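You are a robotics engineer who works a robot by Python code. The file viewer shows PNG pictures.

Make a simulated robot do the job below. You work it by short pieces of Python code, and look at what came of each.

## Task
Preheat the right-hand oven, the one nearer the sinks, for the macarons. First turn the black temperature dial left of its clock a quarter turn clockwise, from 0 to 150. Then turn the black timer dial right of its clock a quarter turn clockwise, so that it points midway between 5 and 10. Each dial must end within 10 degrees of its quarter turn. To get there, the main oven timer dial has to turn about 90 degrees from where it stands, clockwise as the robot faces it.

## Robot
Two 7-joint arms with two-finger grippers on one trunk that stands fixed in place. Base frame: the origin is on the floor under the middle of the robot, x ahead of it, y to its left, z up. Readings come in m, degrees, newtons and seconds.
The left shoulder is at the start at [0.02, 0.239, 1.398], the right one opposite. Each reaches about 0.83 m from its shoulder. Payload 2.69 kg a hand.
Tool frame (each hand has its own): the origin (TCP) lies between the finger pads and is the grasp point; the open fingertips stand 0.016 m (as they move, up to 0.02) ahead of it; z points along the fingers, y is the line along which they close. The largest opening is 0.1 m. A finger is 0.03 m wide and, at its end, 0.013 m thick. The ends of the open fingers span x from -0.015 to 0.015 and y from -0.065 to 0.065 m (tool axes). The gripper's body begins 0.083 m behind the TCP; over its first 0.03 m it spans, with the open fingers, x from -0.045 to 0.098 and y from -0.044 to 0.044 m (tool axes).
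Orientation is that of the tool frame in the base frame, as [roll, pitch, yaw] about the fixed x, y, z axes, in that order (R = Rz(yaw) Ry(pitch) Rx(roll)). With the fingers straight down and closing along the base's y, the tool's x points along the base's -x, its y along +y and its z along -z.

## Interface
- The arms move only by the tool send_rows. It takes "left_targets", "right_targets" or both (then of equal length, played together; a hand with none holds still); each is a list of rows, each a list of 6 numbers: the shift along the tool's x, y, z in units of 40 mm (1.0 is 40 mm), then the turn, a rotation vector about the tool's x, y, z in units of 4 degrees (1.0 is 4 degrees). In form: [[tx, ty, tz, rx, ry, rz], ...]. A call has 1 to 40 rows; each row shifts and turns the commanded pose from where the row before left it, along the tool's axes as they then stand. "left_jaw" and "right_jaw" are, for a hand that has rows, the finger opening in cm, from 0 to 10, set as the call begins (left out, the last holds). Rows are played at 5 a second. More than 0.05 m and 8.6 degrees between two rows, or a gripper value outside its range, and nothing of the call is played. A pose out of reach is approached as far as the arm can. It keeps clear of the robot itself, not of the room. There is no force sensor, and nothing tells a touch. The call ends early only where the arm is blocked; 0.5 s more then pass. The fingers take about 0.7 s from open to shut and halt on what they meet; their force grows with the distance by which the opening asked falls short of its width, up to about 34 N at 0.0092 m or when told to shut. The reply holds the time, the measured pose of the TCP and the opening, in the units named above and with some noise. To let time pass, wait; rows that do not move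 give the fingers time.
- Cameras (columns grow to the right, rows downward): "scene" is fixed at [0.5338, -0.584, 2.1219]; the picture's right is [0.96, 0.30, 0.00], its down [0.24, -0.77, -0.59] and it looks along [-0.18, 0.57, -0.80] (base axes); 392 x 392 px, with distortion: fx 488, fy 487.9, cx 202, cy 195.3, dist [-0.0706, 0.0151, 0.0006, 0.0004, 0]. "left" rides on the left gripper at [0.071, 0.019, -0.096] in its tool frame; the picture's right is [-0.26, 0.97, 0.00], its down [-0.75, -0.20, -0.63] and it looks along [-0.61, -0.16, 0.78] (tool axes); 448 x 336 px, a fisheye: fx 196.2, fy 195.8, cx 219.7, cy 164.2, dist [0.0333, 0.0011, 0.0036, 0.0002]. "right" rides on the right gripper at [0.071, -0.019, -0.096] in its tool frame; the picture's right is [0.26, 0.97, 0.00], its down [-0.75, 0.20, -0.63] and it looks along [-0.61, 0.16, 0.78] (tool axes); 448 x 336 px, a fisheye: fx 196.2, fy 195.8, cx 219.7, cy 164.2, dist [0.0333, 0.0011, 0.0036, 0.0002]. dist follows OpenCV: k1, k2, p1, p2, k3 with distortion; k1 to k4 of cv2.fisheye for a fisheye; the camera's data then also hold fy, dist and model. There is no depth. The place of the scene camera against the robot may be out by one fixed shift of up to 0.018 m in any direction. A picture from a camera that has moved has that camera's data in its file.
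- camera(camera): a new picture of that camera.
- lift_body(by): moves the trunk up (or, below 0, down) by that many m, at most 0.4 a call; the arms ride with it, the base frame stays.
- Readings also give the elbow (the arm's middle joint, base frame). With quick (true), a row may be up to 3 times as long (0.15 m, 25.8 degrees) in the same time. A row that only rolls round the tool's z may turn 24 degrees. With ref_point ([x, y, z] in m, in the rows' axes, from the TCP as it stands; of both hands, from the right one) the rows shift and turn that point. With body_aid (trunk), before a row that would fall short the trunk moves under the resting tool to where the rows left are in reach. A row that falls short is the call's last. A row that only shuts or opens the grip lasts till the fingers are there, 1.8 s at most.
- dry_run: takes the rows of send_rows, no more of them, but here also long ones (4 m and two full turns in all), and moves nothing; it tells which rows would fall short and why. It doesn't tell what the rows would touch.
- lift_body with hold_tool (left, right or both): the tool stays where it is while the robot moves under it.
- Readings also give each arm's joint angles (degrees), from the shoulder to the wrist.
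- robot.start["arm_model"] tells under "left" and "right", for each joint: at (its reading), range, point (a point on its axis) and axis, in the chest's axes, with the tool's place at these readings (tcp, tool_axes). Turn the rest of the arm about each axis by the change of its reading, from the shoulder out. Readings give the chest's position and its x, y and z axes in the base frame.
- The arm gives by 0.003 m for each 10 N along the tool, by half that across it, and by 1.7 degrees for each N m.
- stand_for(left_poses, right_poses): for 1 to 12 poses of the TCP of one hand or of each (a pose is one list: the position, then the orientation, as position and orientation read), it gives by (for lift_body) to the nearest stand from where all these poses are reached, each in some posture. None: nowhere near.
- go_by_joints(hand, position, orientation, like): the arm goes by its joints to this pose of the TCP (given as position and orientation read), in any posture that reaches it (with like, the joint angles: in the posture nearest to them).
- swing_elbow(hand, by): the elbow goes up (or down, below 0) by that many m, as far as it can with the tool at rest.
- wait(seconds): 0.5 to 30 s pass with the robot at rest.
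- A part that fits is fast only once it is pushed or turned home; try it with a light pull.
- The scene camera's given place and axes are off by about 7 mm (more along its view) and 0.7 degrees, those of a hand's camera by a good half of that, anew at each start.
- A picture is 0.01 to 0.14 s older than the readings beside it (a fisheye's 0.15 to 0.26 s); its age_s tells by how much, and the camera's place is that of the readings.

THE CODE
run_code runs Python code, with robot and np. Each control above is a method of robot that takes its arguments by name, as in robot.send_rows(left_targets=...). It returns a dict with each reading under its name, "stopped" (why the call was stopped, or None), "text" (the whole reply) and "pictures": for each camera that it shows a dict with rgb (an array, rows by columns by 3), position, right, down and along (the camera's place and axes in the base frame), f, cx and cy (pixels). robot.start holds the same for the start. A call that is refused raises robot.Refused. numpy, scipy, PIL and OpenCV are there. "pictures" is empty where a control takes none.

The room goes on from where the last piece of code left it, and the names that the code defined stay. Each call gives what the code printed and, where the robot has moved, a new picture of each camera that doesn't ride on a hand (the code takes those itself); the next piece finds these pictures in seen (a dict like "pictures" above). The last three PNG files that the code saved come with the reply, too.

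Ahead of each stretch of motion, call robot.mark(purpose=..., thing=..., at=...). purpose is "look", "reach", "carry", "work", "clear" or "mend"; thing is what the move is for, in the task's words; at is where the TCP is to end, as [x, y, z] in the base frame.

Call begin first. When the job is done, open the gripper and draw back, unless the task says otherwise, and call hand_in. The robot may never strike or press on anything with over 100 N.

Request:
begin()

```text
The code runs in /workdir/runs/start0.
time: 0.0
left_position: [0.3645, -0.0149, 1.5371]
left_orientation: [179.8, 0.0, 179.9]
left_gripper_width: 0.1001
left_joint angles: [157.5, 0.8, 58.9, 72.5, -20.5, -95.3, 54.7]
left_elbow: [0.1558, 0.218, 1.6903]
right_position: [0.4086, -0.4342, 1.534]
right_orientation: [179.8, 0.0, 180.0]
right_gripper_width: 0.1001
right_joint angles: [159.4, -2.7, -45.7, 72.1, 17.3, -94.2, -41.8]
right_elbow: [0.1521, -0.2445, 1.6922]
trunk travel left (down, up): [-0.625, 0.065]
chest position: [0.0234, 0.0002, 1.3987]
chest axes: [[0.9999, 0.0, -0.0172], [0.0, 1.0, 0.0001], [0.0172, -0.0001, 0.9999]]
at 0 s; pictures: scene
```

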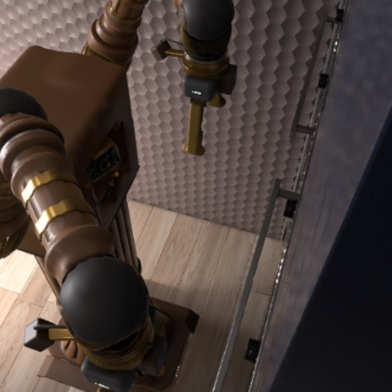

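```python
from PIL import Image
import json
print({k:v for k,v in robot.start.items() if k not in ('pictures','text')})
def save(p,name,s=2):
    im=Image.fromarray(p['rgb'].astype(np.uint8)); im=im.resize((im.width*s,im.height*s),Image.LANCZOS); im.save(name)
P={}
for c in ['scene','left','right']:
    r=robot.camera(camera=c)
    P[c]=r['pictures'][c]
    print(c,{k:v for k,v in P[c].items() if k!='rgb'})
    save(P[c],c+'.png',2 if c!='scene' else 3)
```

```text
{'stopped': None, 'time': 0.0, 'left_position': [0.3645, -0.0149, 1.5371], 'left_orientation': [179.8, 0.0, 179.9], 'left_gripper_width': 0.1001, 'left_joint angles': [157.5, 0.8, 58.9, 72.5, -20.5, -95.3, 54.7], 'left_elbow': [0.1558, 0.218, 1.6903], 'right_position': [0.4086, -0.4342, 1.534], 'right_orientation': [179.8, 0.0, 180.0], 'right_gripper_width': 0.1001, 'right_joint angles': [159.4, -2.7, -45.7, 72.1, 17.3, -94.2, -41.8], 'right_elbow': [0.1521, -0.2445, 1.6922], 'trunk travel left (down, up)': [-0.625, 0.065], 'chest position': [0.0234, 0.0002, 1.3987], 'chest axes': [[0.9999, 0.0, -0.0172], [0.0, 1.0, 0.0001], [0.0172, -0.0001, 0.9999]], 'arm_model': {'left': {'at': [157.5, 0.81, 58.93, 72.51, -20.52, -95.33, 54.72], 'range': [[-66.0, 170.0], [-23.0, 147.0], [-147.0, 147.0], [2.0, 144.0], [-164.0, 164.0], [-115.0, 115.0], [-172.0, 172.0]], 'point': [[-0.0041, 0.1699, 0.0004], [-0.0041, 0.2389, 0.0004], [0.0313, 0.2403, 0.0904], [0.1284, 0.2181, 0.295], [0.189, 0.1488, 0.3333], [0.3048, -0.0157, 0.3556], [0.3066, -0.0155, 0.3006]], 'axis': [[0.0, -1.0, 0.0001], [-0.9303, 0.0, 0.3667], [-0.3667, -0.0142, -0.9302], [0.7942, 0.516, -0.321], [-0.5723, 0.8126, -0.1099], [-0.8154, -0.5782, -0.0291], [-0.0337, -0.0028, 0.9994]], 'slides': [False, False, False, False, False, False, False], 'tcp': [0.3117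, -0.0151, 0.1507], 'tool_axes': [[-0.9994, -0.0008, -0.0337], [-0.0009, 1.0, 0.0028], [0.0337, 0.0028, -0.9994]]}, 'right': {'at': [159.4, -2.68, -45.65, 72.05, 17.25, -94.17, -41.77], 'range': [[-66.0, 170.0], [-23.0, 147.0], [-147.0, 147.0], [2.0, 144.0], [-164.0, 164.0], [-115.0, 115.0], [-172.0, 172.0]], 'point': [[-0.0041, -0.1697, 0.0004], [-0.0041, -0.2387, 0.0004], [0.0283, -0.2342, 0.0914], [0.1238, -0.2448, 0.2978], [0.1976, -0.3003, 0.3353], [0.3475, -0.4349, 0.3549], [0.3494, -0.4347, 0.2999]], 'axis': [[0.0, -1.0, 0.0001], [0.942, 0.0, -0.3356], [0.3353, 0.0469, 0.941], [0.6626, 0.6982, -0.2709], [0.7404, -0.6651, 0.0968], [-0.6662, -0.7453, -0.0253], [0.0349, 0.0027, -0.9994]], 'slides': [False, False, False, False, False, False, False], 'tcp': [0.3546, -0.4343, 0.15], 'tool_axes': [[-0.9994, 0.0008, -0.0349], [0.0007, 1.0, 0.0028], [0.0349, 0.0027, -0.9994]]}}}
scene {'position': array([ 0.5338, -0.584 ,  2.1219]), 'right': array([0.9553, 0.2956, 0.    ]), 'down': array([ 0.2377, -0.7681, -0.5946]), 'along': array([-0.1758,  0.568 , -0.804 ]), 'f': 488.0, 'cx': 202.0, 'cy': 195.3, 'fy': 487.9, 'dist': array([-0.0706,  0.0151,  0.0006,  0.0004,  0.    ]), 'model': 'radial', 'age_s': 0.026}
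left {'position': array([0.2927, 0.0028, 1.6346]), 'right': array([0.2558, 0.9667, 0.0025]), 'down': array([ 0.7516, -0.2005,  0.6283]), 'along': array([ 0.6079, -0.1589, -0.778 ]), 'f': 196.2, 'cx': 219.7, 'cy': 164.2, 'fy': 195.8, 'dist': array([0.0333, 0.0011, 0.0036, 0.0002]), 'model': 'fisheye', 'age_s': 0.207}
right {'position': array([ 0.3371, -0.455 ,  1.6303]), 'right': array([-0.2556,  0.9668,  0.0029]), 'down': array([0.751 , 0.1966, 0.6304]), 'along': array([ 0.6089,  0.1633, -0.7762]), 'f': 196.2, 'cx': 219.7, 'cy': 164.2, 'fy': 195.8, 'dist': array([0.0333, 0.0011, 0.0036, 0.0002]), 'model': 'fisheye', 'age_s': 0.184}
at 0 s; pictures: scene.png, left.png, right.png
```

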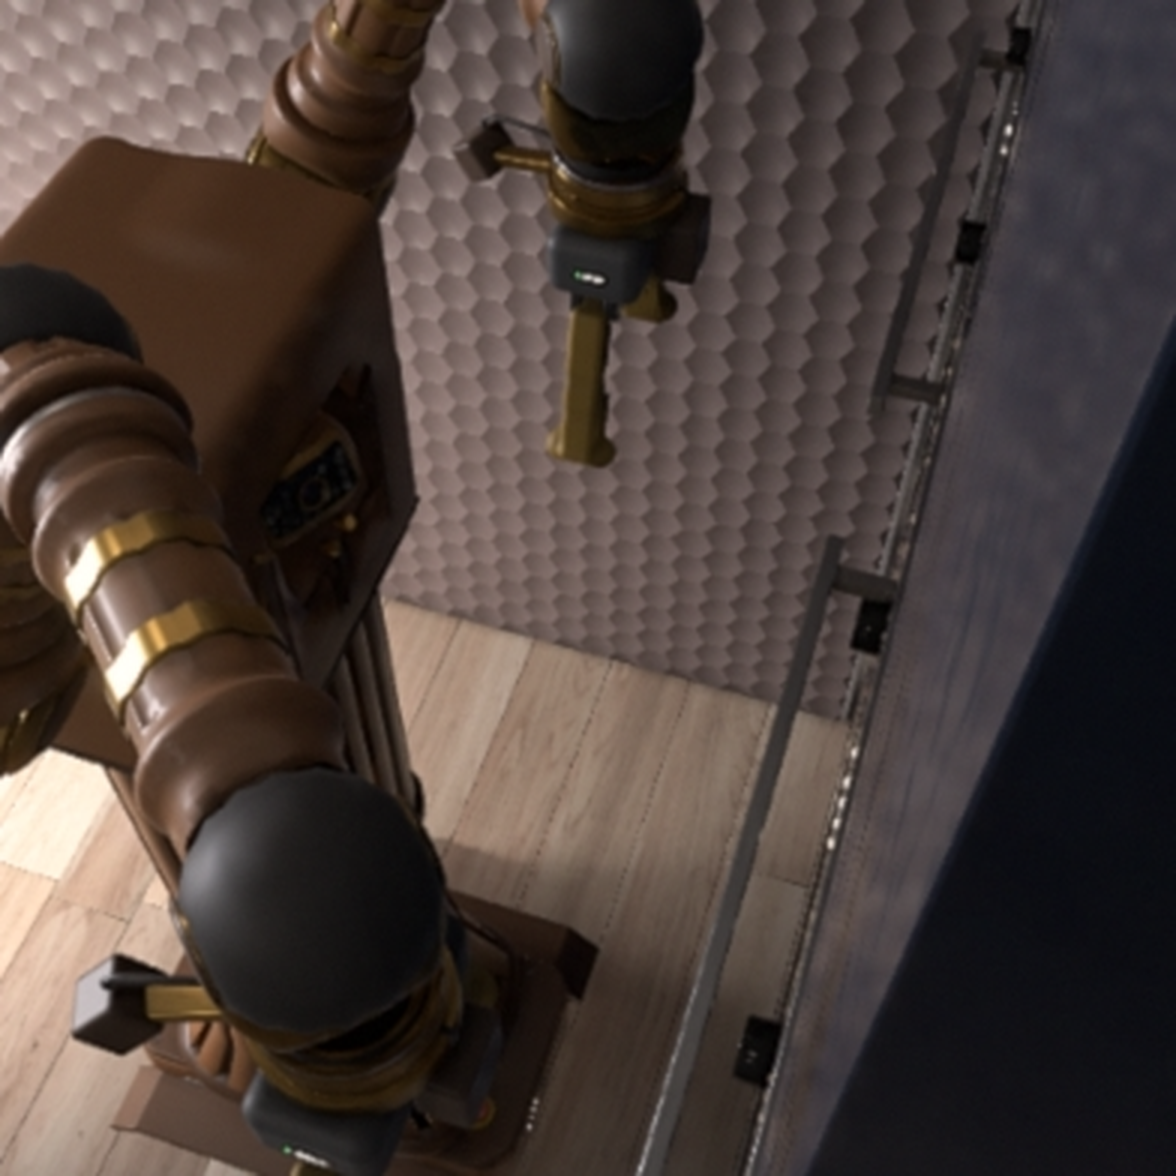

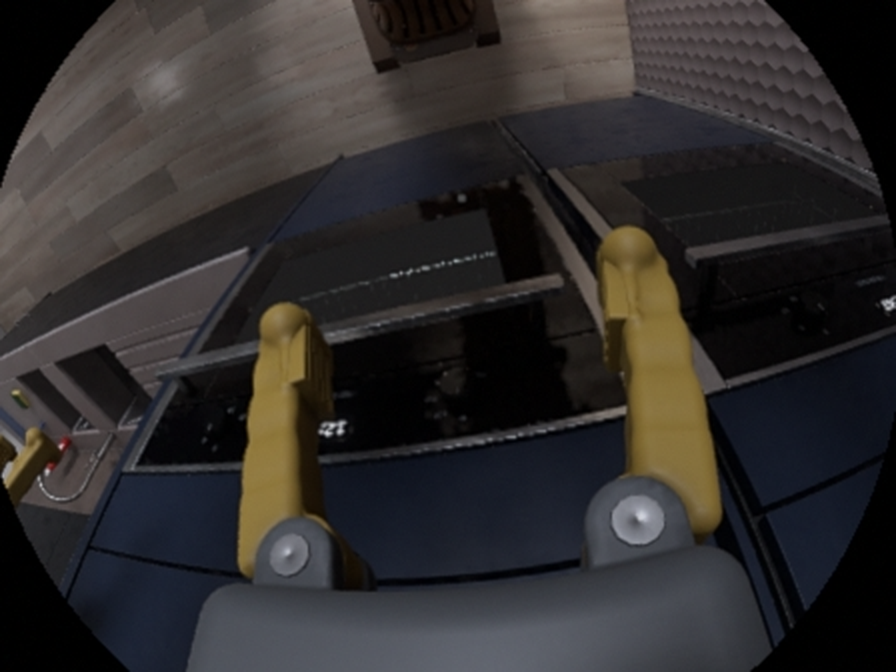

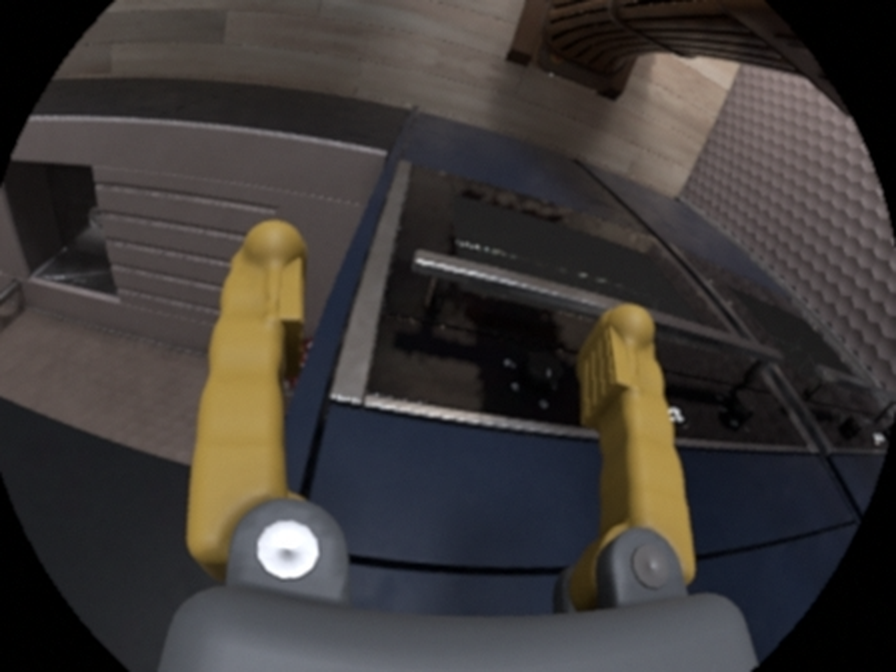

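```python
import cv2
from scipy.spatial.transform import Rotation as Rot
def K(p): return np.array([[p['f'],0,p['cx']],[0,p['fy'],p['cy']],[0,0,1.]])
def Rc(p): return np.array([p['right'],p['down'],p['along']]).T
def ray(p,u,v):
    pt=np.array([[[u,v]]],float)
    if p['model']=='fisheye': n=cv2.fisheye.undistortPoints(pt,K(p),np.array(p['dist']))[0,0]
    else: n=cv2.undistortPoints(pt,K(p),np.array(p['dist']))[0,0]
    d=Rc(p)@np.array([n[0],n[1],1]); return d/np.linalg.norm(d)
def proj(p,X):
    X=np.atleast_2d(np.array(X,float)); c=(X-np.array(p['position']))@Rc(p)
    if p['model']=='fisheye':
        r=np.hypot(c[:,0],c[:,1]); th=np.arctan2(r,c[:,2]); k=p['dist']
        td=th*(1+k[0]*th**2+k[1]*th**4+k[2]*th**6+k[3]*th**8)
        s=td/np.maximum(r,1e-9)
        return np.c_[p['f']*c[:,0]*s+p['cx'],p['fy']*c[:,1]*s+p['cy']]
    return cv2.projectPoints(c,np.zeros(3),np.zeros(3),K(p),np.array(p['dist']))[0][:,0]
def tri(obs):
    A=np.zeros((3,3));b=np.zeros(3)
    for p,u,v in obs:
        d=ray(p,u,v);M=np.eye(3)-np.outer(d,d);A+=M;b+=M@np.array(p['position'])
    X=np.linalg.solve(A,b)
    return X,[np.round(proj(p,X)[0]-[u,v],1) for p,u,v in obs]
def crop(p,box,name,s=8,g=0.5):
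    a=p['rgb'].astype(float)/255
    a=(a**g*255).astype(np.uint8)
    im=Image.fromarray(a).crop(box); im=im.resize((im.width*s,im.height*s),Image.BICUBIC); im.save(name)
crop(P['left'],(80,150,260,250),'a.png',7)
crop(P['right'],(230,150,410,250),'b.png',7)
crop(P['scene'],(230,170,330,390),'c.png',5)
```

```text
at 0 s; pictures: a.png, b.png, c.png
```

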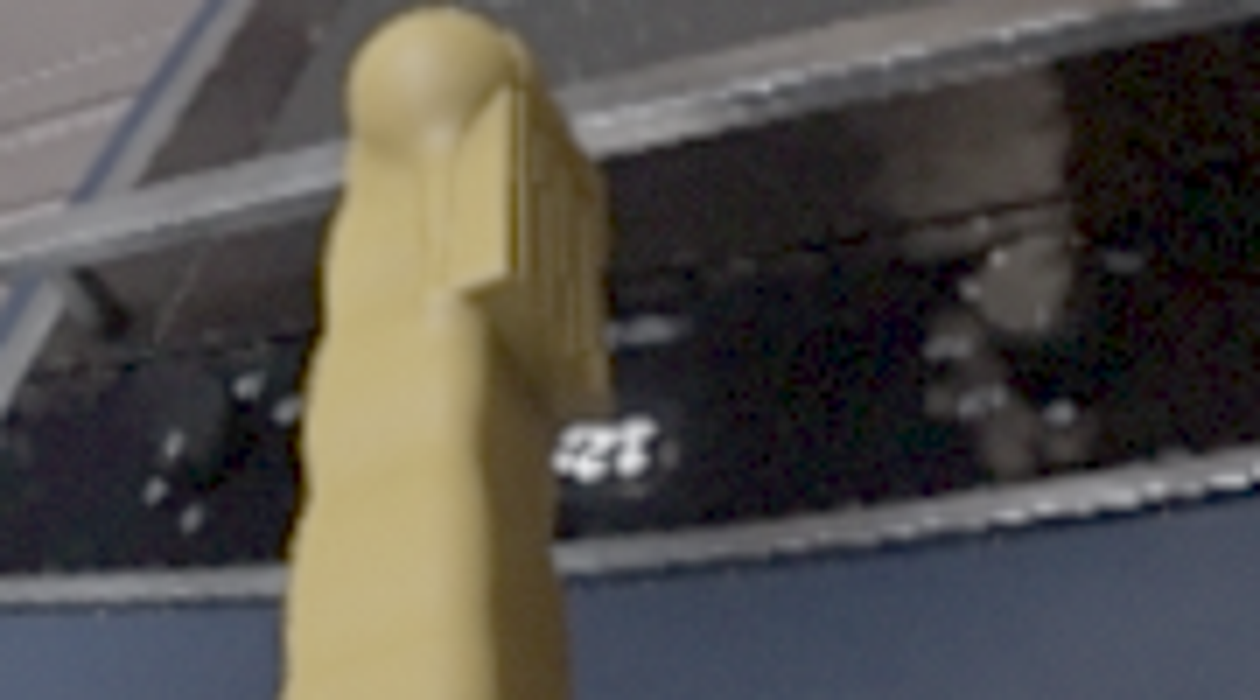

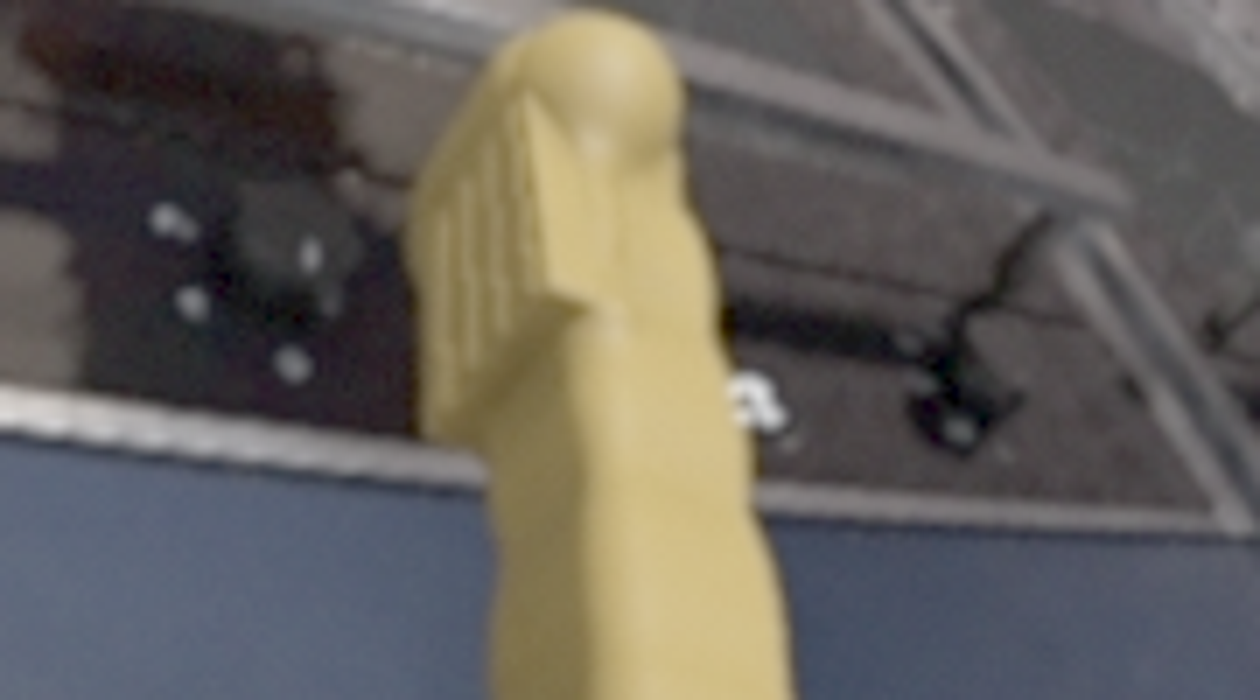

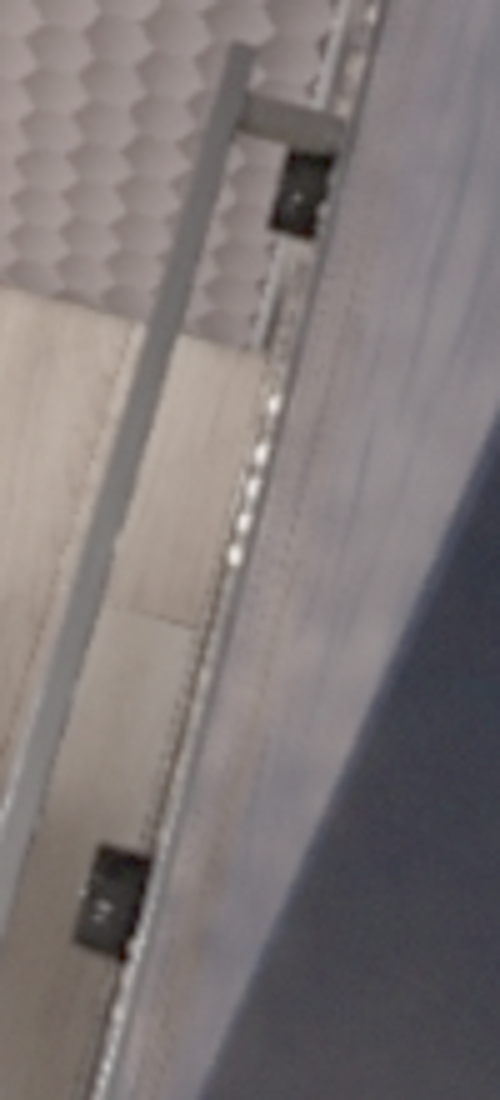

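```python
def shot(c,n=6):
    ps=[robot.camera(camera=c)['pictures'][c] for i in range(n)]
    p=dict(ps[-1]); p['rgb']=np.mean([q['rgb'].astype(float) for q in ps],0)
    for k in ['position','right','down','along']: p[k]=np.mean([q[k] for q in ps],0)
    return p
for c in ['scene','left','right']: P[c]=shot(c,8)
L,R_,S=P['left'],P['right'],P['scene']
# knob face centres
oT=[(L,80+1020/7-.5,150+285/7-.5),(R_,230+955/7-.5,150+410/7-.5),(S,230+280/5-.5,170+188/5-.5)]
oM=[(L,80+180/7-.5,150+415/7-.5),(R_,230+298/7-.5,150+235/7-.5),(S,230+86/5-.5,170+895/5-.5)]
print(tri(oT));print(tri(oM))
print('handle left end',tri([(L,562/2,282/2),(R_,780/2,357/2),(S,230+242/5,170+48/5)]))
print('handle right end',tri([(L,158/2,371/2),(R_,415/2,262/2)]))
def rect(p,x,yr,zr,res=0.0005,g=0.5):
    ys=np.arange(yr[0],yr[1],-res); zs=np.arange(zr[0],zr[1],-res)
    Y,Z=np.meshgrid(ys,zs); X=np.c_[np.full(Y.size,x),Y.ravel(),Z.ravel()]
    uv=proj(p,X).reshape(Y.shape+(2,)).astype(np.float32)
    im=cv2.remap(p['rgb'].astype(np.float32),uv[...,0],uv[...,1],cv2.INTER_CUBIC)
    return (np.clip(im/255,0,1)**g*255).astype(np.uint8)
crop(L,(190,160,250,230),'a.png',14)
crop(R_,(240,160,300,220),'b.png',14)
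```

```text
(array([ 0.5358655 , -0.05528639,  1.40692247]), [array([-2.3,  3.9]), array([ 2.3, -5.4]), array([ 4.6, -0.9])])
(array([ 0.52805928, -0.32013475,  1.40354283]), [array([-1.7, -0.3]), array([-2.9, -2.4]), array([ 3.6, -4.7])])
handle left end (array([0.49863443, 0.06207302, 1.33784749]), [array([-1.5, -0.6]), array([-1.4, -0.1]), array([ 0. , -2.9])])
handle right end (array([ 0.5025607 , -0.43199967,  1.334345  ]), [array([0.1, 0.2]), array([ 0. , -0.3])])
at 0 s; pictures: a.png, b.png
```

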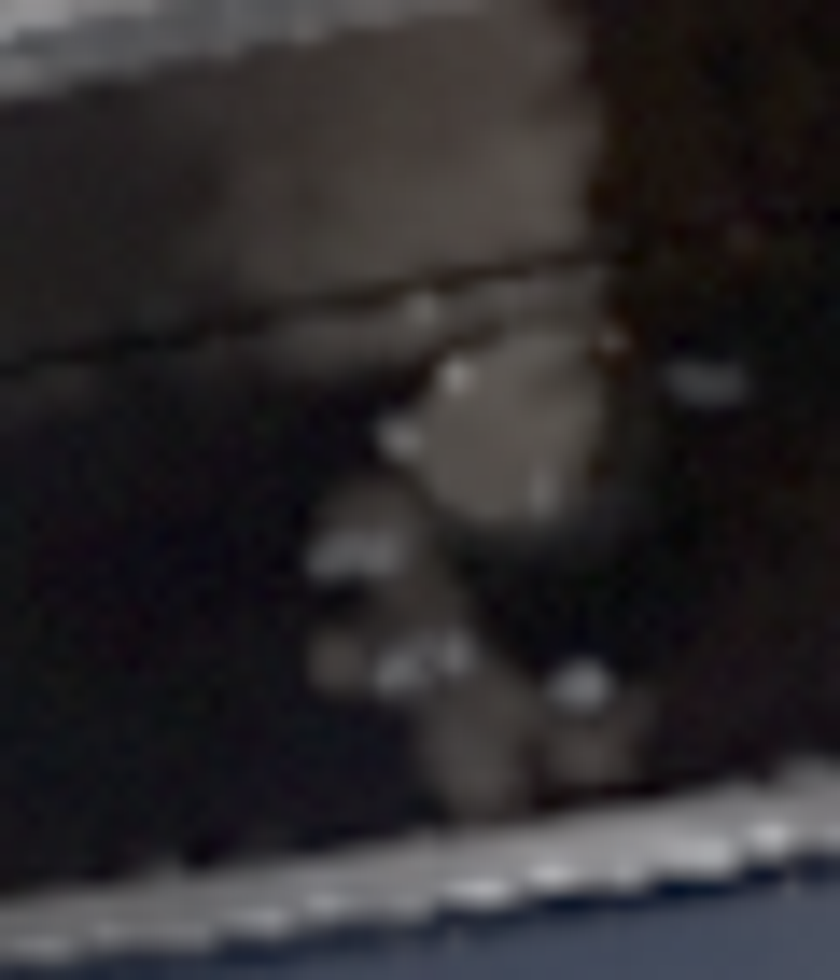

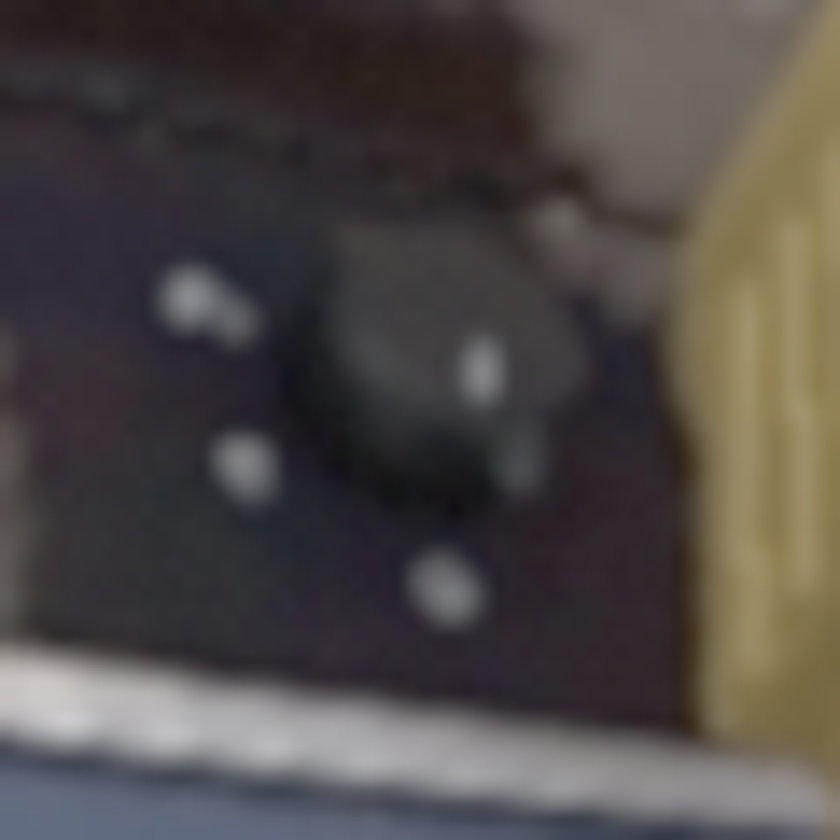

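```python
print('corner R', tri([(L,132/2,468/2),(R_,366/2,402/2)]))
print('corner L', tri([(L,698/2,392/2),(R_,822/2,449/2)]))
print('timer zero', tri([(L,80+192/7-.5,150+517/7-.5),(R_,240+445/14-.5,160+590/14-.5)]))
print('timer 5', tri([(L,80+156/7-.5,150+491/7-.5),(R_,240+245/14-.5,160+468/14-.5)]))
print('timer mark', tri([(L,80+173/7-.5,150+443/7-.5),(R_,240+483/14-.5,160+372/14-.5)]))
print('temp mark', tri([(L,190+540/14-.5,160+490/14-.5),(R_,230+960/7-.5,150+430/7-.5)]))
for x in [0.55]:
    a=rect(L,x,(0.15,-0.5),(1.50,1.28)); b=rect(R_,x,(0.15,-0.5),(1.50,1.28))
    Image.fromarray(np.vstack([a,b])).save('a.png')
```

```text
corner R (array([ 0.54952659, -0.45072845,  1.45496913]), [array([0.1, 0.5]), array([ 0.1, -0.9])])
corner L (array([0.55294386, 0.15291142, 1.45218303]), [array([-0.2, -0.8]), array([0. , 0.5])])
timer zero (array([ 0.54778875, -0.31249095,  1.43033312]), [array([0. , 0.2]), array([ 0. , -0.2])])
timer 5 (array([ 0.54798818, -0.33595272,  1.41709131]), [array([-0. , -0.3]), array([-0. ,  0.4])])
timer mark (array([ 0.52909223, -0.31318229,  1.41448786]), [array([-0.1, -0.3]), array([-0. ,  0.4])])
temp mark (array([ 0.54875725, -0.04757386,  1.40923662]), [array([0.9, 4.5]), array([ 0.4, -3.5])])
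at 0 s; pictures: a.png
```

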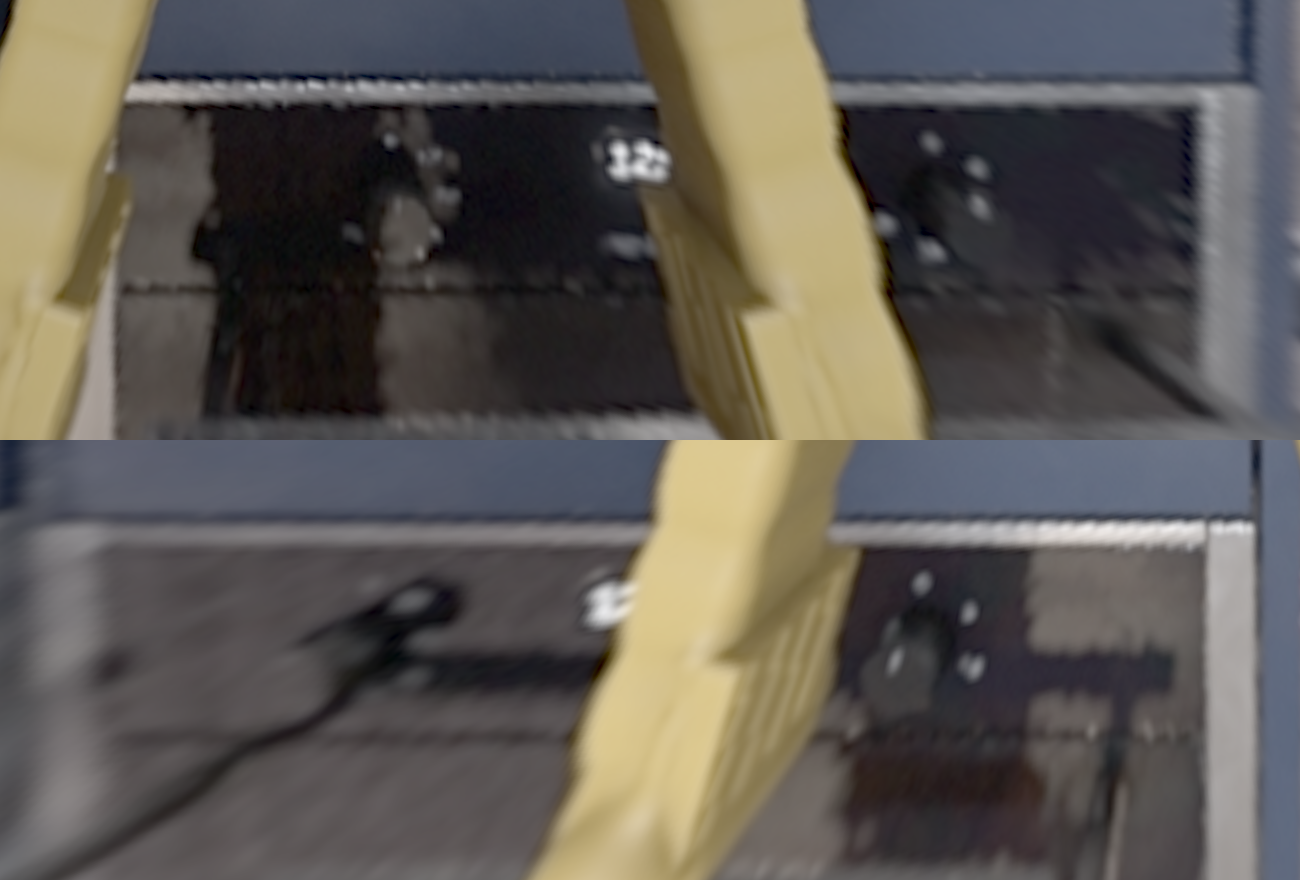

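```python
from scipy.spatial.transform import Slerp
def RO(o): return Rot.from_euler('xyz',o,degrees=True)
R0=Rot.from_matrix(np.array([[0,0,-1],[0,1,0],[1,0,0]],float).T)  # x down, y left, z ahead
def Rf(roll,base=None): return (base or R0)*Rot.from_euler('z',roll,degrees=True)
def rows_from(p0,r0,poses):
    out=[];p=np.array(p0,float);r=r0
    for q,s in poses:
        out.append(list(r.inv().apply(np.array(q)-p)/0.04)+list(np.degrees((r.inv()*s).as_rotvec())/4))
        p=np.array(q,float);r=s
    return [[float(v) for v in row] for row in out]
def seg(p0,r0,p1,r1,n,ease=True):
    t=np.arange(1,n+1)/n
    if ease: t=0.5*t+0.5*(3*t**2-2*t**3)
    sl=Slerp([0,1],Rot.concatenate([r0,r1]))
    return [(np.array(p0)+(np.array(p1)-np.array(p0))*a,sl(min(a,1))) for a in t]
st=robot.start
cur={h:(np.array(st[h+'_position']),RO(st[h+'_orientation'])) for h in ['left','right']}
T=np.array([0.529,-0.045,1.403]);M=np.array([0.529,-0.313,1.403])
for h,D in [('left',T),('right',M)]:
    p0,r0=cur[h]
    pre=D-[0.07,0,0]; g=D-[0.004,0,0]
    ps=seg(p0,r0,pre,Rf(-45),16)+seg(pre,Rf(-45),g,Rf(-45),4)+seg(g,Rf(-45),g,Rf(45),12,False)+seg(g,Rf(45),pre-[0.04,0,0],Rf(45),4)
    r=robot.dry_run(**{h+'_targets':rows_from(p0,r0,ps)})
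    print(h,r['text'])
    print({k:v for k,v in r.items() if k not in('text','pictures')})
```

```text
left every row is in reach
{'stopped': None, 'every row is in reach': ''}
right right hand would fall short: row 14, 15, 16, 35, 36 (row 14: joint 4 at its end (1 is at the shoulder); short by 0.008 m and 5.0 degrees; the last pose is in reach with the trunk moved by -0.15 m; with body_aid the robot looks for a place from which the rows are in reach)
{'stopped': None, 'right hand would fall short': 'row 14, 15, 16, 35, 36 (row 14: joint 4 at its end (1 is at the shoulder); short by 0.008 m and 5.0 degrees; the last pose is in reach with the trunk moved by -0.15 m; with body_aid the robot looks for a place from which the rows are in reach)'}
at 0 s; pictures: scene
```

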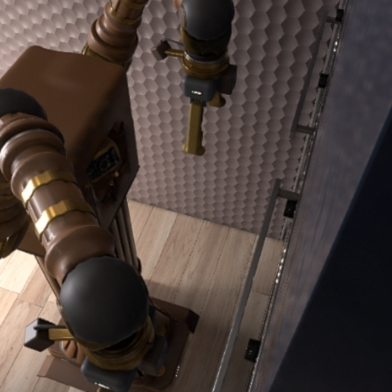

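```python
p0,r0=cur['left']
def plan(a,b):
    ps=[]
    pre=T-[0.07,0,0]; g=T-[0.004,0,0]
    ps+=seg(p0,r0,pre,Rf(a),8)+seg(pre,Rf(a),g,Rf(a),2)+seg(g,Rf(a),g,Rf(b),5,False)+seg(g,Rf(b),pre,Rf(b),2)
    pre2=M-[0.07,0,0]; g2=M-[0.004,0,0]
    ps+=seg(pre,Rf(b),pre2,Rf(a),8)+seg(pre2,Rf(a),g2,Rf(a),2)+seg(g2,Rf(a),g2,Rf(b),5,False)+seg(g2,Rf(b),pre2-[0.04,0,0],Rf(b),3)
    return ps
for a,b in [(-45,45),(0,90),(-90,0)]:
    r=robot.dry_run(left_targets=rows_from(p0,r0,plan(a,b)))
    print(a,b,r['text'])
```

```text
-45 45 left hand would fall short: row 19, 21, 22, 23, 24, 25, 26, 27, 28, 29, 30, 31, 32, 33, 34, 35 (row 19: the arm would meet the robot's body; short by 0.022 m and 7.0 degrees; no clear posture reaches the last pose from here; with body_aid the robot looks for a place from which the rows are in reach)
0 90 left hand would fall short: row 19, 21, 22, 23, 24, 25, 26, 27, 28, 29, 30, 31, 32, 33, 34, 35 (row 19: the arm would meet the robot's body; short by 0.016 m and 5.0 degrees; no clear posture reaches the last pose from here; with body_aid the robot looks for a place from which the rows are in reach)
-90 0 left hand would fall short: row 7, 8, 9, 10, 11, 21, 22, 23, 24, 25, 26, 27, 28, 29, 30, 31, 32, 33, 34, 35 (row 7: joint 5, 7 at its end (1 is at the shoulder); short by 0.006 m and 4.0 degrees; no clear posture reaches the last pose from here; with body_aid the robot looks for a place from which the rows are in reach)
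at 0 s; pictures: scene
```

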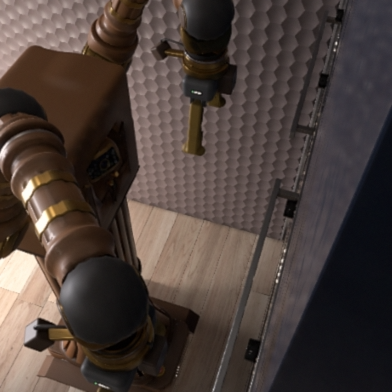

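```python
p0,r0=cur['right']
for a,b in [(-45,45),(0,90),(-90,0)]:
  for so in [0.06,0.05,0.04]:
    pre=M-[so,0,0]; g=M-[0.004,0,0]
    ps=seg(p0,r0,pre,Rf(a),16)+seg(pre,Rf(a),g,Rf(a),3)+seg(g,Rf(a),g,Rf(b),8,False)+seg(g,Rf(b),pre,Rf(b),3)+seg(pre,Rf(b),np.array([0.42,-0.44,1.48]),Rf(b),5)
    r=robot.dry_run(right_targets=rows_from(p0,r0,ps))
    print(a,b,so,r['text'])
```

```text
-45 45 0.06 right hand would fall short: row 15, 16, 17, 18, 19, 20, 21, 22, 23, 24, 25, 26, 27, 28, 29, 30, 31, 32, 33 (row 15: joint 4, 5 at its end (1 is at the shoulder); short by 0.007 m and 4.0 degrees; another posture of the arm reaches the last pose; with body_aid the robot looks for a place from which the rows are in reach)
-45 45 0.05 right hand would fall short: row 15, 16, 17, 18, 19, 20, 21, 22, 23, 24, 25, 26, 27, 28, 29, 30, 31, 32, 33 (row 15: joint 4, 5 at its end (1 is at the shoulder); short by 0.008 m and 4.0 degrees; another posture of the arm reaches the last pose; with body_aid the robot looks for a place from which the rows are in reach)
-45 45 0.04 right hand would fall short: row 15, 16, 17, 18, 19, 20, 21, 22, 23, 24, 25, 26, 27, 28, 29, 30, 31, 32, 33 (row 15: joint 5 at its end (1 is at the shoulder); short by 0.008 m and 4.0 degrees; another posture of the arm reaches the last pose; with body_aid the robot looks for a place from which the rows are in reach)
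0 90 0.06 right hand would fall short: row 21, 22, 23, 24, 25, 26, 27, 28 (row 21: joint 5, 7 at its end (1 is at the shoulder); short by 0.002 m and 9.0 degrees; another posture of the arm reaches the last pose; with body_aid the robot looks for a place from which the rows are in reach)
0 90 0.05 right hand would fall short: row 21, 22, 23, 24, 25, 26, 27, 28 (row 21: joint 5, 7 at its end (1 is at the shoulder); short by 0.002 m and 9.0 degrees; another posture of the arm reaches the last pose; with body_aid the robot looks for a place from which the rows are in reach)
0 90 0.04 right hand would fall short: row 21, 22, 23, 24, 25, 26, 27, 28 (row 21: joint 5, 7 at its end (1 is at the shoulder); short by 0.002 m and 9.0 degrees; another posture of the arm reaches the last pose; with body_aid the robot looks for a place from which the rows are in reach)
-90 0 0.06 right hand would fall short: row 15, 16, 17, 18, 19, 20, 21, 22, 23, 24, 25, 26, 27, 28, 29, 30, 31, 32, 33 (row 15: joint 4, 5 at its end (1 is at the shoulder); short by 0.01 m and 6.0 degrees; another posture of the arm reaches the last pose; with body_aid the robot looks for a place from which the rows are in reach)
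-90 0 0.05 right hand would fall short: row 15, 16, 17, 18, 19, 20, 21, 22, 23, 24, 25, 26, 27, 28, 29, 30, 31, 32, 33 (row 15: joint 4, 5 at its end (1 is at the shoulder); short by 0.01 m and 6.0 degrees; another posture of the arm reaches the last pose; with body_aid the robot looks for a place from which the rows are in reach)
-90 0 0.04 right hand would fall short: row 15, 16, 17, 18, 19, 20, 21, 22, 23, 24, 25, 26, 27, 28, 29, 30, 31, 32, 33 (row 15: joint 5 at its end (1 is at the shoulder); short by 0.011 m and 7.0 degrees; another posture of the arm reaches the last pose; with body_aid the robot looks for a place from which the rows are in reach)
at 0 s; pictures: scene
```

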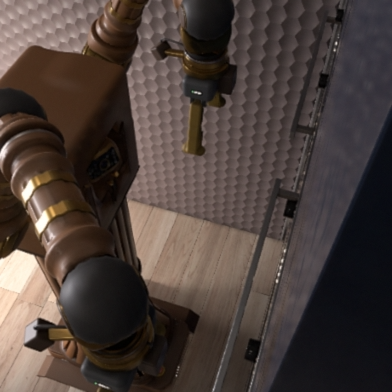

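```python
from scipy.optimize import least_squares
AM=robot.start['arm_model']
CP=np.array(st['chest position']);CA=np.array(st['chest axes']).T
def fk(h,q,dz=0,full=False):
    m=AM[h];Rm=np.eye(3);t=np.zeros(3);pts=[]
    for i in range(7):
        a=np.array(m['axis'][i]);a=a/np.linalg.norm(a);p=np.array(m['point'][i])
        pts.append(Rm@p+t)
        Ri=Rot.from_rotvec(a*np.radians(q[i]-m['at'][i])).as_matrix()
        t=Rm@(p-Ri@p)+t;Rm=Rm@Ri
    pos=CA@(Rm@np.array(m['tcp'])+t)+CP+[0,0,dz]
    ro=Rot.from_matrix(CA@Rm@np.array(m['tool_axes']).T)
    if full: return pos,ro,[CA@x+CP+[0,0,dz] for x in pts]
    return pos,ro
for h in ['left','right']:
    a=fk(h,st[h+'_joint angles'],full=True);print(a[0],a[1].as_euler('xyz',degrees=True),np.round(a[2],3))
def ik(h,p,r,q0,dz=0,w=0.002,elb=None):
    lo,hi=np.array(AM[h]['range']).T
    def f(q):
        a,b,pts=fk(h,q,dz,True)
        return np.r_[(a-p)*100,(r.inv()*b).as_rotvec()*20,(q-q0)*w]
    s=least_squares(f,np.clip(q0,lo+.1,hi-.1),bounds=(lo,hi))
    return s.x,np.linalg.norm(s.fun[:6])
for h,D in [('left',T),('right',M)]:
    p0,r0=cur[h]
    pre=D-[0.05,0,0]; g=D-[0.004,0,0]
    ps=seg(p0,r0,pre,Rf(-45),16)+seg(pre,Rf(-45),g,Rf(-45),2)+seg(g,Rf(-45),g,Rf(45),3,False)
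    q=np.array(st[h+'_joint angles'])
    for p,r in ps:
        q,e=ik(h,p,r,q); print(h,np.round(q),round(e,3),np.round(fk(h,q,0,True)[2][3],2))
```

```text
[ 0.33779874 -0.01497317  1.54397607] [ 179.8565738     0.95164413 -179.94899125] [[ 0.019  0.17   1.399]
 [ 0.019  0.239  1.399]
 [ 0.056  0.24   1.489]
 [ 0.157  0.218  1.691]
 [ 0.218  0.149  1.729]
 [ 0.334 -0.016  1.749]
 [ 0.335 -0.015  1.694]]
[ 0.38030296 -0.43403904  1.54243478] [179.78347989   0.99287668 179.93392403] [[ 0.019 -0.17   1.399]
 [ 0.019 -0.239  1.399]
 [ 0.053 -0.234  1.49 ]
 [ 0.152 -0.245  1.694]
 [ 0.227 -0.3    1.731]
 [ 0.377 -0.435  1.747]
 [ 0.378 -0.435  1.692]]
left [155.   0.  57.  71. -23. -92.  54.] 0.0 [0.17 0.22 1.68]
left [157.   1.  56.  75. -24. -86.  56.] 0.0 [0.16 0.22 1.69]
left [159.   3.  55.  80. -26. -79.  59.] 0.0 [0.15 0.23 1.69]
left [161.   3.  54.  86. -29. -70.  63.] 0.0 [0.14 0.23 1.7 ]
left [164.   4.  52.  92. -31. -61.  68.] 0.0 [0.13 0.24 1.7 ]
left [167.   3.  49.  98. -35. -51.  74.] 0.0 [0.11 0.23 1.71]
left [170.   1.  47. 103. -40. -42.  83.] 0.001 [0.1  0.22 1.71]
left [170.  -0.  47. 109. -56. -36. 102.] 0.001 [0.1  0.22 1.71]
left [170.  -2.  47. 113. -75. -32. 124.] 0.002 [0.09 0.21 1.71]
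left [170.  -6.  46. 116. -94. -33. 148.] 0.002 [0.09 0.19 1.71]
left [ 167.   -8.   47.  118. -110.  -40.  166.] 0.001 [0.11 0.17 1.7 ]
left [ 157.   -5.   52.  119. -120.  -57.  172.] 0.001 [0.16 0.19 1.69]
left [ 144.   -2.   58.  119. -129.  -74.  172.] 0.001 [0.22 0.2  1.65]
left [ 135.   -1.   61.  118. -137.  -86.  172.] 0.001 [0.26 0.21 1.62]
left [ 129.   -1.   63.  117. -144.  -93.  172.] 0.0 [0.28 0.21 1.59]
left [ 124.   -2.   63.  115. -149.  -98.  172.] 0.0 [0.29 0.2  1.57]
left [ 124.   -1.   62.  112. -150.  -94.  171.] 0.0 [0.29 0.21 1.57]
left [ 123.   -1.   60.  108. -151.  -91.  170.] 0.0 [0.3  0.21 1.56]
left [ 130.   -6.   54.  108. -146.  -86.  148.] 0.0 [0.27 0.18 1.59]
left [ 137.  -11.   48.  108. -141.  -81.  125.] 0.0 [0.25 0.16 1.61]
left [ 143.  -17.   43.  108. -136.  -75.  102.] 0.0 [0.22 0.13 1.63]
right [157.  -3. -44.  71.  19. -91. -41.] 0.0 [ 0.17 -0.24  1.69]
right [159.  -5. -43.  76.  20. -84. -43.] 0.0 [ 0.16 -0.23  1.69]
right [162.  -7. -42.  83.  22. -76. -46.] 0.0 [ 0.14 -0.22  1.7 ]
right [165.  -9. -40.  90.  24. -67. -49.] 0.0 [ 0.13 -0.2   1.7 ]
right [168. -11. -38.  97.  27. -57. -53.] 0.0 [ 0.11 -0.19  1.71]
right [170. -14. -37. 105.  34. -48. -61.] 0.001 [ 0.1  -0.18  1.71]
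right [170. -18. -38. 112.  49. -41. -75.] 0.001 [ 0.1  -0.16  1.7 ]
right [170. -21. -38. 119.  68. -35. -94.] 0.001 [ 0.1  -0.14  1.7 ]
right [ 170.  -22.  -36.  125.   90.  -33. -117.] 0.002 [ 0.1  -0.13  1.7 ]
right [ 168.  -23.  -35.  130.  113.  -35. -140.] 0.002 [ 0.1  -0.13  1.69]
right [ 166.  -23.  -34.  135.  132.  -42. -159.] 0.001 [ 0.12 -0.13  1.69]
right [ 162.  -23.  -33.  138.  144.  -51. -171.] 0.001 [ 0.14 -0.13  1.68]
right [ 157.  -23.  -36.  138.  146.  -62. -172.] 1.237 [ 0.16 -0.13  1.67]
right [ 150.  -23.  -39.  138.  149.  -73. -172.] 2.394 [ 0.19 -0.13  1.65]
right [ 143.  -23.  -42.  138.  153.  -83. -172.] 3.196 [ 0.22 -0.13  1.63]
right [ 137.  -23.  -44.  137.  158.  -92. -172.] 3.663 [ 0.24 -0.13  1.61]
right [ 137.  -23.  -42.  133.  159.  -87. -172.] 3.41 [ 0.24 -0.13  1.61]
right [ 136.  -23.  -41.  128.  160.  -82. -172.] 3.117 [ 0.25 -0.13  1.6 ]
right [ 149.   -8.  -22.  131.  164.  -74. -172.] 0.386 [ 0.21 -0.2   1.66]
right [ 153.    9.  -12.  131.  164.  -69. -162.] 0.216 [ 0.19 -0.29  1.67]
right [ 154.   10.  -11.  131.  164.  -69. -133.] 0.215 [ 0.19 -0.3   1.67]
at 0 s; pictures: none, as the robot has not moved
```

```python
CA=Rot.from_euler('y',0.0344).as_matrix()
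CP=np.zeros(3)
CP=np.mean([np.array(st[h+'_position'])-fk(h,st[h+'_joint angles'])[0] for h in ['left','right']],0);print(CP)
for h in ['left','right']:
    a=fk(h,st[h+'_joint angles'],full=True);print(a[0],a[1].as_euler('xyz',degrees=True),np.round(a[2][3],3),st[h+'_elbow'])
def tips(p,r,op=0.1):
    w=op/2+0.015
    return p+r.apply([[0.015,w,0.02],[-0.015,w,0.02],[0.015,-w,0.02],[-0.015,-w,0.02]])
for h,D,sg in [('left',T,1),('right',M,-1)]:
  q0=np.array(st[h+'_joint angles'])
  for so in [0.09,0.07,0.05]:
   for seed in [[150,0,sg*55,110,0,70,0],[120,20,sg*55,110,0,70,0],[90,30,sg*55,110,0,70,0]]:
    pre=D-[so,0,0]
    q,e=ik(h,pre,Rf(-45),np.array(seed,float))
    path=[fk(h,q0+(q-q0)*t) for t in np.linspace(0,1,21)]
    print(h,so,np.round(q),round(e,2),'elbow',np.round(fk(h,q,0,True)[2][3],2),'maxx',round(max(tips(*x)[:,0].max() for x in path),3))
```

```text
[4.84792501e-02 1.41074596e-04 1.39682303e+00]
[ 0.36531495 -0.01501703  1.53666504] [ 1.79861424e+02 -3.38466357e-02 -1.79948854e+02] [0.187 0.218 1.687] [0.1558, 0.218, 1.6903]
[ 0.40778505 -0.43408297  1.53443496] [1.79790344e+02 7.39788620e-03 1.79934082e+02] [ 0.182 -0.245  1.69 ] [0.1521, -0.2445, 1.6922]
left 0.09 [138. -10.  62. 125.  46. 100.   6.] 0.0 elbow [0.27 0.16 1.62] maxx 0.487
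left 0.09 [124.  -3.  70. 125.  35. 111.  -7.] 0.0 elbow [0.32 0.19 1.56] maxx 0.499
left 0.09 [117.  -1.  74. 125.  29. 115. -15.] 0.0 elbow [0.34 0.2  1.53] maxx 0.502
left 0.07 [137.  -9.  60. 122.  43.  98.   4.] 0.0 elbow [0.27 0.17 1.61] maxx 0.506
left 0.07 [124.  -2.  68. 122.  33. 107.  -9.] 0.0 elbow [0.32 0.2  1.56] maxx 0.516
left 0.07 [114.   1.  75. 122.  24. 113. -19.] 0.0 elbow [0.34 0.22 1.52] maxx 0.521
left 0.05 [136.  -8.  59. 119.  41.  95.   3.] 0.0 elbow [0.28 0.17 1.61] maxx 0.525
left 0.05 [124.  -1.  67. 119.  31. 104. -10.] 0.0 elbow [0.32 0.2  1.56] maxx 0.533
left 0.05 [114.   2.  74. 119.  23. 109. -20.] 0.0 elbow [0.35 0.22 1.51] maxx 0.537
right 0.09 [162.  10. -24. 144. -33.  77. -38.] 4.11 elbow [ 0.17 -0.31  1.69] maxx 0.54
right 0.09 [163.  12. -24. 144. -33.  75. -40.] 4.11 elbow [ 0.17 -0.32  1.69] maxx 0.539
right 0.09 [162.  11. -24. 144. -33.  76. -39.] 4.11 elbow [ 0.17 -0.31  1.69] maxx 0.539
right 0.07 [157.  -2. -25. 144. -25.  82. -29.] 2.47 elbow [ 0.2  -0.24  1.68] maxx 0.547
right 0.07 [158.   1. -24. 144. -25.  81. -31.] 2.47 elbow [ 0.2  -0.25  1.68] maxx 0.548
right 0.07 [157.  -1. -24. 144. -25.  81. -29.] 2.47 elbow [ 0.2  -0.25  1.68] maxx 0.547
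right 0.05 [150. -16. -29. 144. -18.  86. -15.] 0.72 elbow [ 0.23 -0.16  1.65] maxx 0.559
right 0.05 [151. -15. -29. 144. -18.  85. -16.] 0.72 elbow [ 0.23 -0.17  1.66] maxx 0.559
right 0.05 [148. -19. -31. 144. -17.  87. -11.] 0.72 elbow [ 0.23 -0.15  1.64] maxx 0.561
at 0 s; pictures: none, as the robot has not moved
```

```python
for dz in [0,0.1,0.15,0.2,0.25]:
  for h,D0 in [('left',T),('right',M)]:
    p0,r0=cur[h]; D=D0+[0,0,dz]
    for a,b in [(-45,45)]:
        pre=D-[0.07,0,0]; g=D-[0.004,0,0]
        ps=seg(p0,r0,pre,Rf(a),18)+seg(pre,Rf(a),g,Rf(a),4)+seg(g,Rf(a),g,Rf(b),10,False)+seg(g,Rf(b),pre-[0.04,0,0],Rf(b),4)
        r=robot.dry_run(**{h+'_targets':rows_from(p0,r0,ps)})
        print(dz,h,a,b,r['text'][:230])
def pose6(p,r): return [float(v) for v in p]+[float(v) for v in r.as_euler('xyz',degrees=True)]
print(robot.stand_for(left_poses=[pose6(T-[s,0,0],Rf(a)) for s in (0.004,0.11) for a in (-45,45)],right_poses=[pose6(M-[s,0,0],Rf(a)) for s in (0.004,0.11) for a in (-45,45)])['text'])
```

```text
0 left -45 45 every row is in reach
0 right -45 45 right hand would fall short: row 16, 17, 18, 19, 20, 21, 22, 23, 24, 25, 26, 27, 28, 29, 30, 31, 32, 33, 34, 35, 36 (row 16: joint 4 at its end (1 is at the shoulder); short by 0.009 m and 5.0 degrees; the last pose is in reach wi
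0.1 left -45 45 every row is in reach
0.1 right -45 45 right hand would fall short: row 36 (row 36: joint 4 at its end (1 is at the shoulder); short by 0.023 m and 0.0 degrees; the last pose is in reach with the trunk moved by -0.05 m; with body_aid the robot looks for a place from wh
0.15 left -45 45 every row is in reach
0.15 right -45 45 every row is in reach
0.2 left -45 45 every row is in reach
0.2 right -45 45 every row is in reach
0.25 left -45 45 every row is in reach
0.25 right -45 45 every row is in reach
by: -0.2
at 0 s; pictures: scene
```

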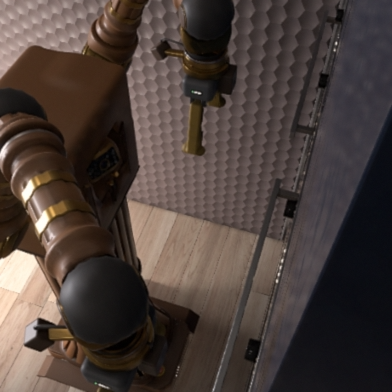

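```python
robot.mark(purpose='reach',thing='temperature dial',at=[0.3645,-0.015,1.337])
r=robot.lift_body(by=-0.2);print(r['text'])
st1=r
P1={c:shot(c,6) for c in ['left','right']}
crop(P1['left'],(0,0,448,336),'a.png',2,0.6);crop(P1['right'],(0,0,448,336),'b.png',2,0.6)
print(proj(P1['left'],T),proj(P1['right'],M))
```

```text
time: 3.1
left_position: [0.3652, -0.0153, 1.3374]
left_orientation: [179.8, -0.1, 179.9]
left_gripper_width: 0.1001
left_joint angles: [157.1, 0.8, 58.7, 72.4, -20.8, -95.2, 54.5]
left_elbow: [0.1577, 0.216, 1.4931]
right_position: [0.4085, -0.4343, 1.3338]
right_orientation: [179.8, 0.0, 179.9]
right_gripper_width: 0.1001
right_joint angles: [159.0, -2.5, -45.3, 71.7, 17.3, -94.0, -41.4]
right_elbow: [0.1549, -0.2467, 1.4951]
trunk travel left (down, up): [-0.425, 0.265]
chest position: [0.0205, -0.0005, 1.1992]
chest axes: [[0.9999, 0.0, -0.0172], [0.0, 1.0, 0.0], [0.0172, 0.0, 0.9999]]
[[231.87042815 317.6675235 ]] [[301.91211698 311.03400264]]
at 3 s; pictures: scene, a.png, b.png
```

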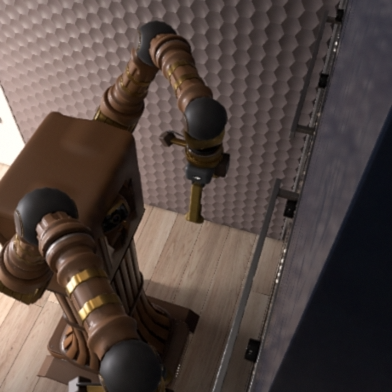

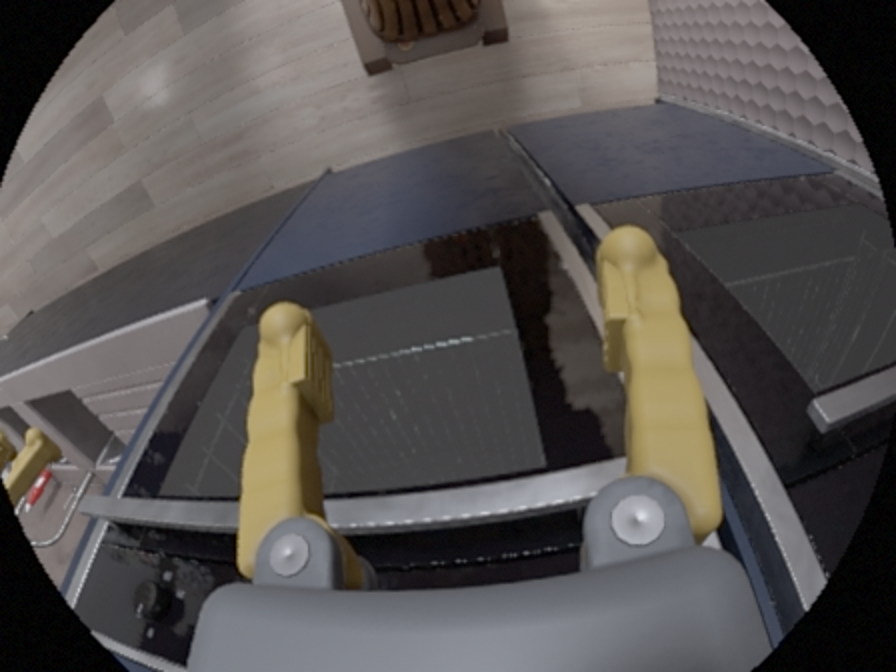

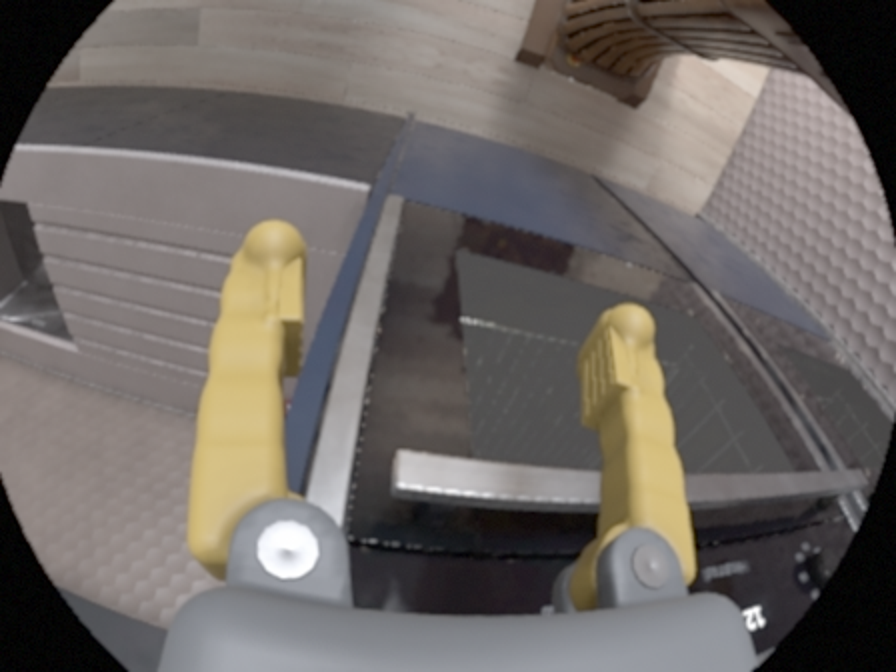

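```python
cur={h:(np.array(st1[h+'_position']),RO(st1[h+'_orientation'])) for h in ['left','right']}
def play(h,ps,jaw=None,dry=True):
    rows=rows_from(*cur[h],ps)
    if dry:
        t=robot.dry_run(**{h+'_targets':rows})['text']
        if 'every row' not in t: print('NOT PLAYED',t); return None
    kw={h+'_targets':rows}
    if jaw is not None: kw[h+'_jaw']=jaw
    r=robot.send_rows(**kw)
    cur[h]=(np.array(ps[-1][0]),ps[-1][1])
    pm=np.array(r[h+'_position']);rm=RO(r[h+'_orientation'])
    print('t',r['time'],'stopped',r['stopped'],'pos',pm,'err mm',np.round((pm-cur[h][0])*1000,1),'rot err',np.round(np.degrees((cur[h][1].inv()*rm).as_rotvec()),1),'roll',round(np.degrees((R0.inv()*rm).as_rotvec())[2],1),'w',r[h+'_gripper_width'],r[h+'_joint angles'],r[h+'_elbow'],r['chest position'])
    return r
pre=T-[0.065,0,0]; g=T-[0.004,0,0]
ps=seg(*cur['left'],pre,Rf(-45),18)
full=ps+seg(pre,Rf(-45),g,Rf(-45),4)+seg(g,Rf(-45),g,Rf(45),12,False)+seg(g,Rf(45),pre-[0.04,0,0],Rf(45),4)
t=robot.dry_run(left_targets=rows_from(*cur['left'],full))['text'];print(t)
if 'every row' in t:
    robot.mark(purpose='reach',thing='temperature dial',at=[float(v) for v in pre])
    r=play('left',ps,jaw=6)
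    A1=shot('left',6);crop(A1,(0,0,448,336),'a.png',3,0.55);print(proj(A1,T))
```

```text
every row is in reach
t 8.1 stopped None pos [ 0.462  -0.0448  1.402 ] err mm [-2.   0.2 -1. ] rot err [ 0.2 -0.3  0. ] roll -45.0 w 0.06 [155.2, 4.3, 70.7, 108.8, -121.9, -80.3, 156.7] [0.1656, 0.2335, 1.4923] [0.0205, -0.0, 1.1975]
[[218.76718335 111.47124877]]
at 8 s; pictures: scene, a.png
```

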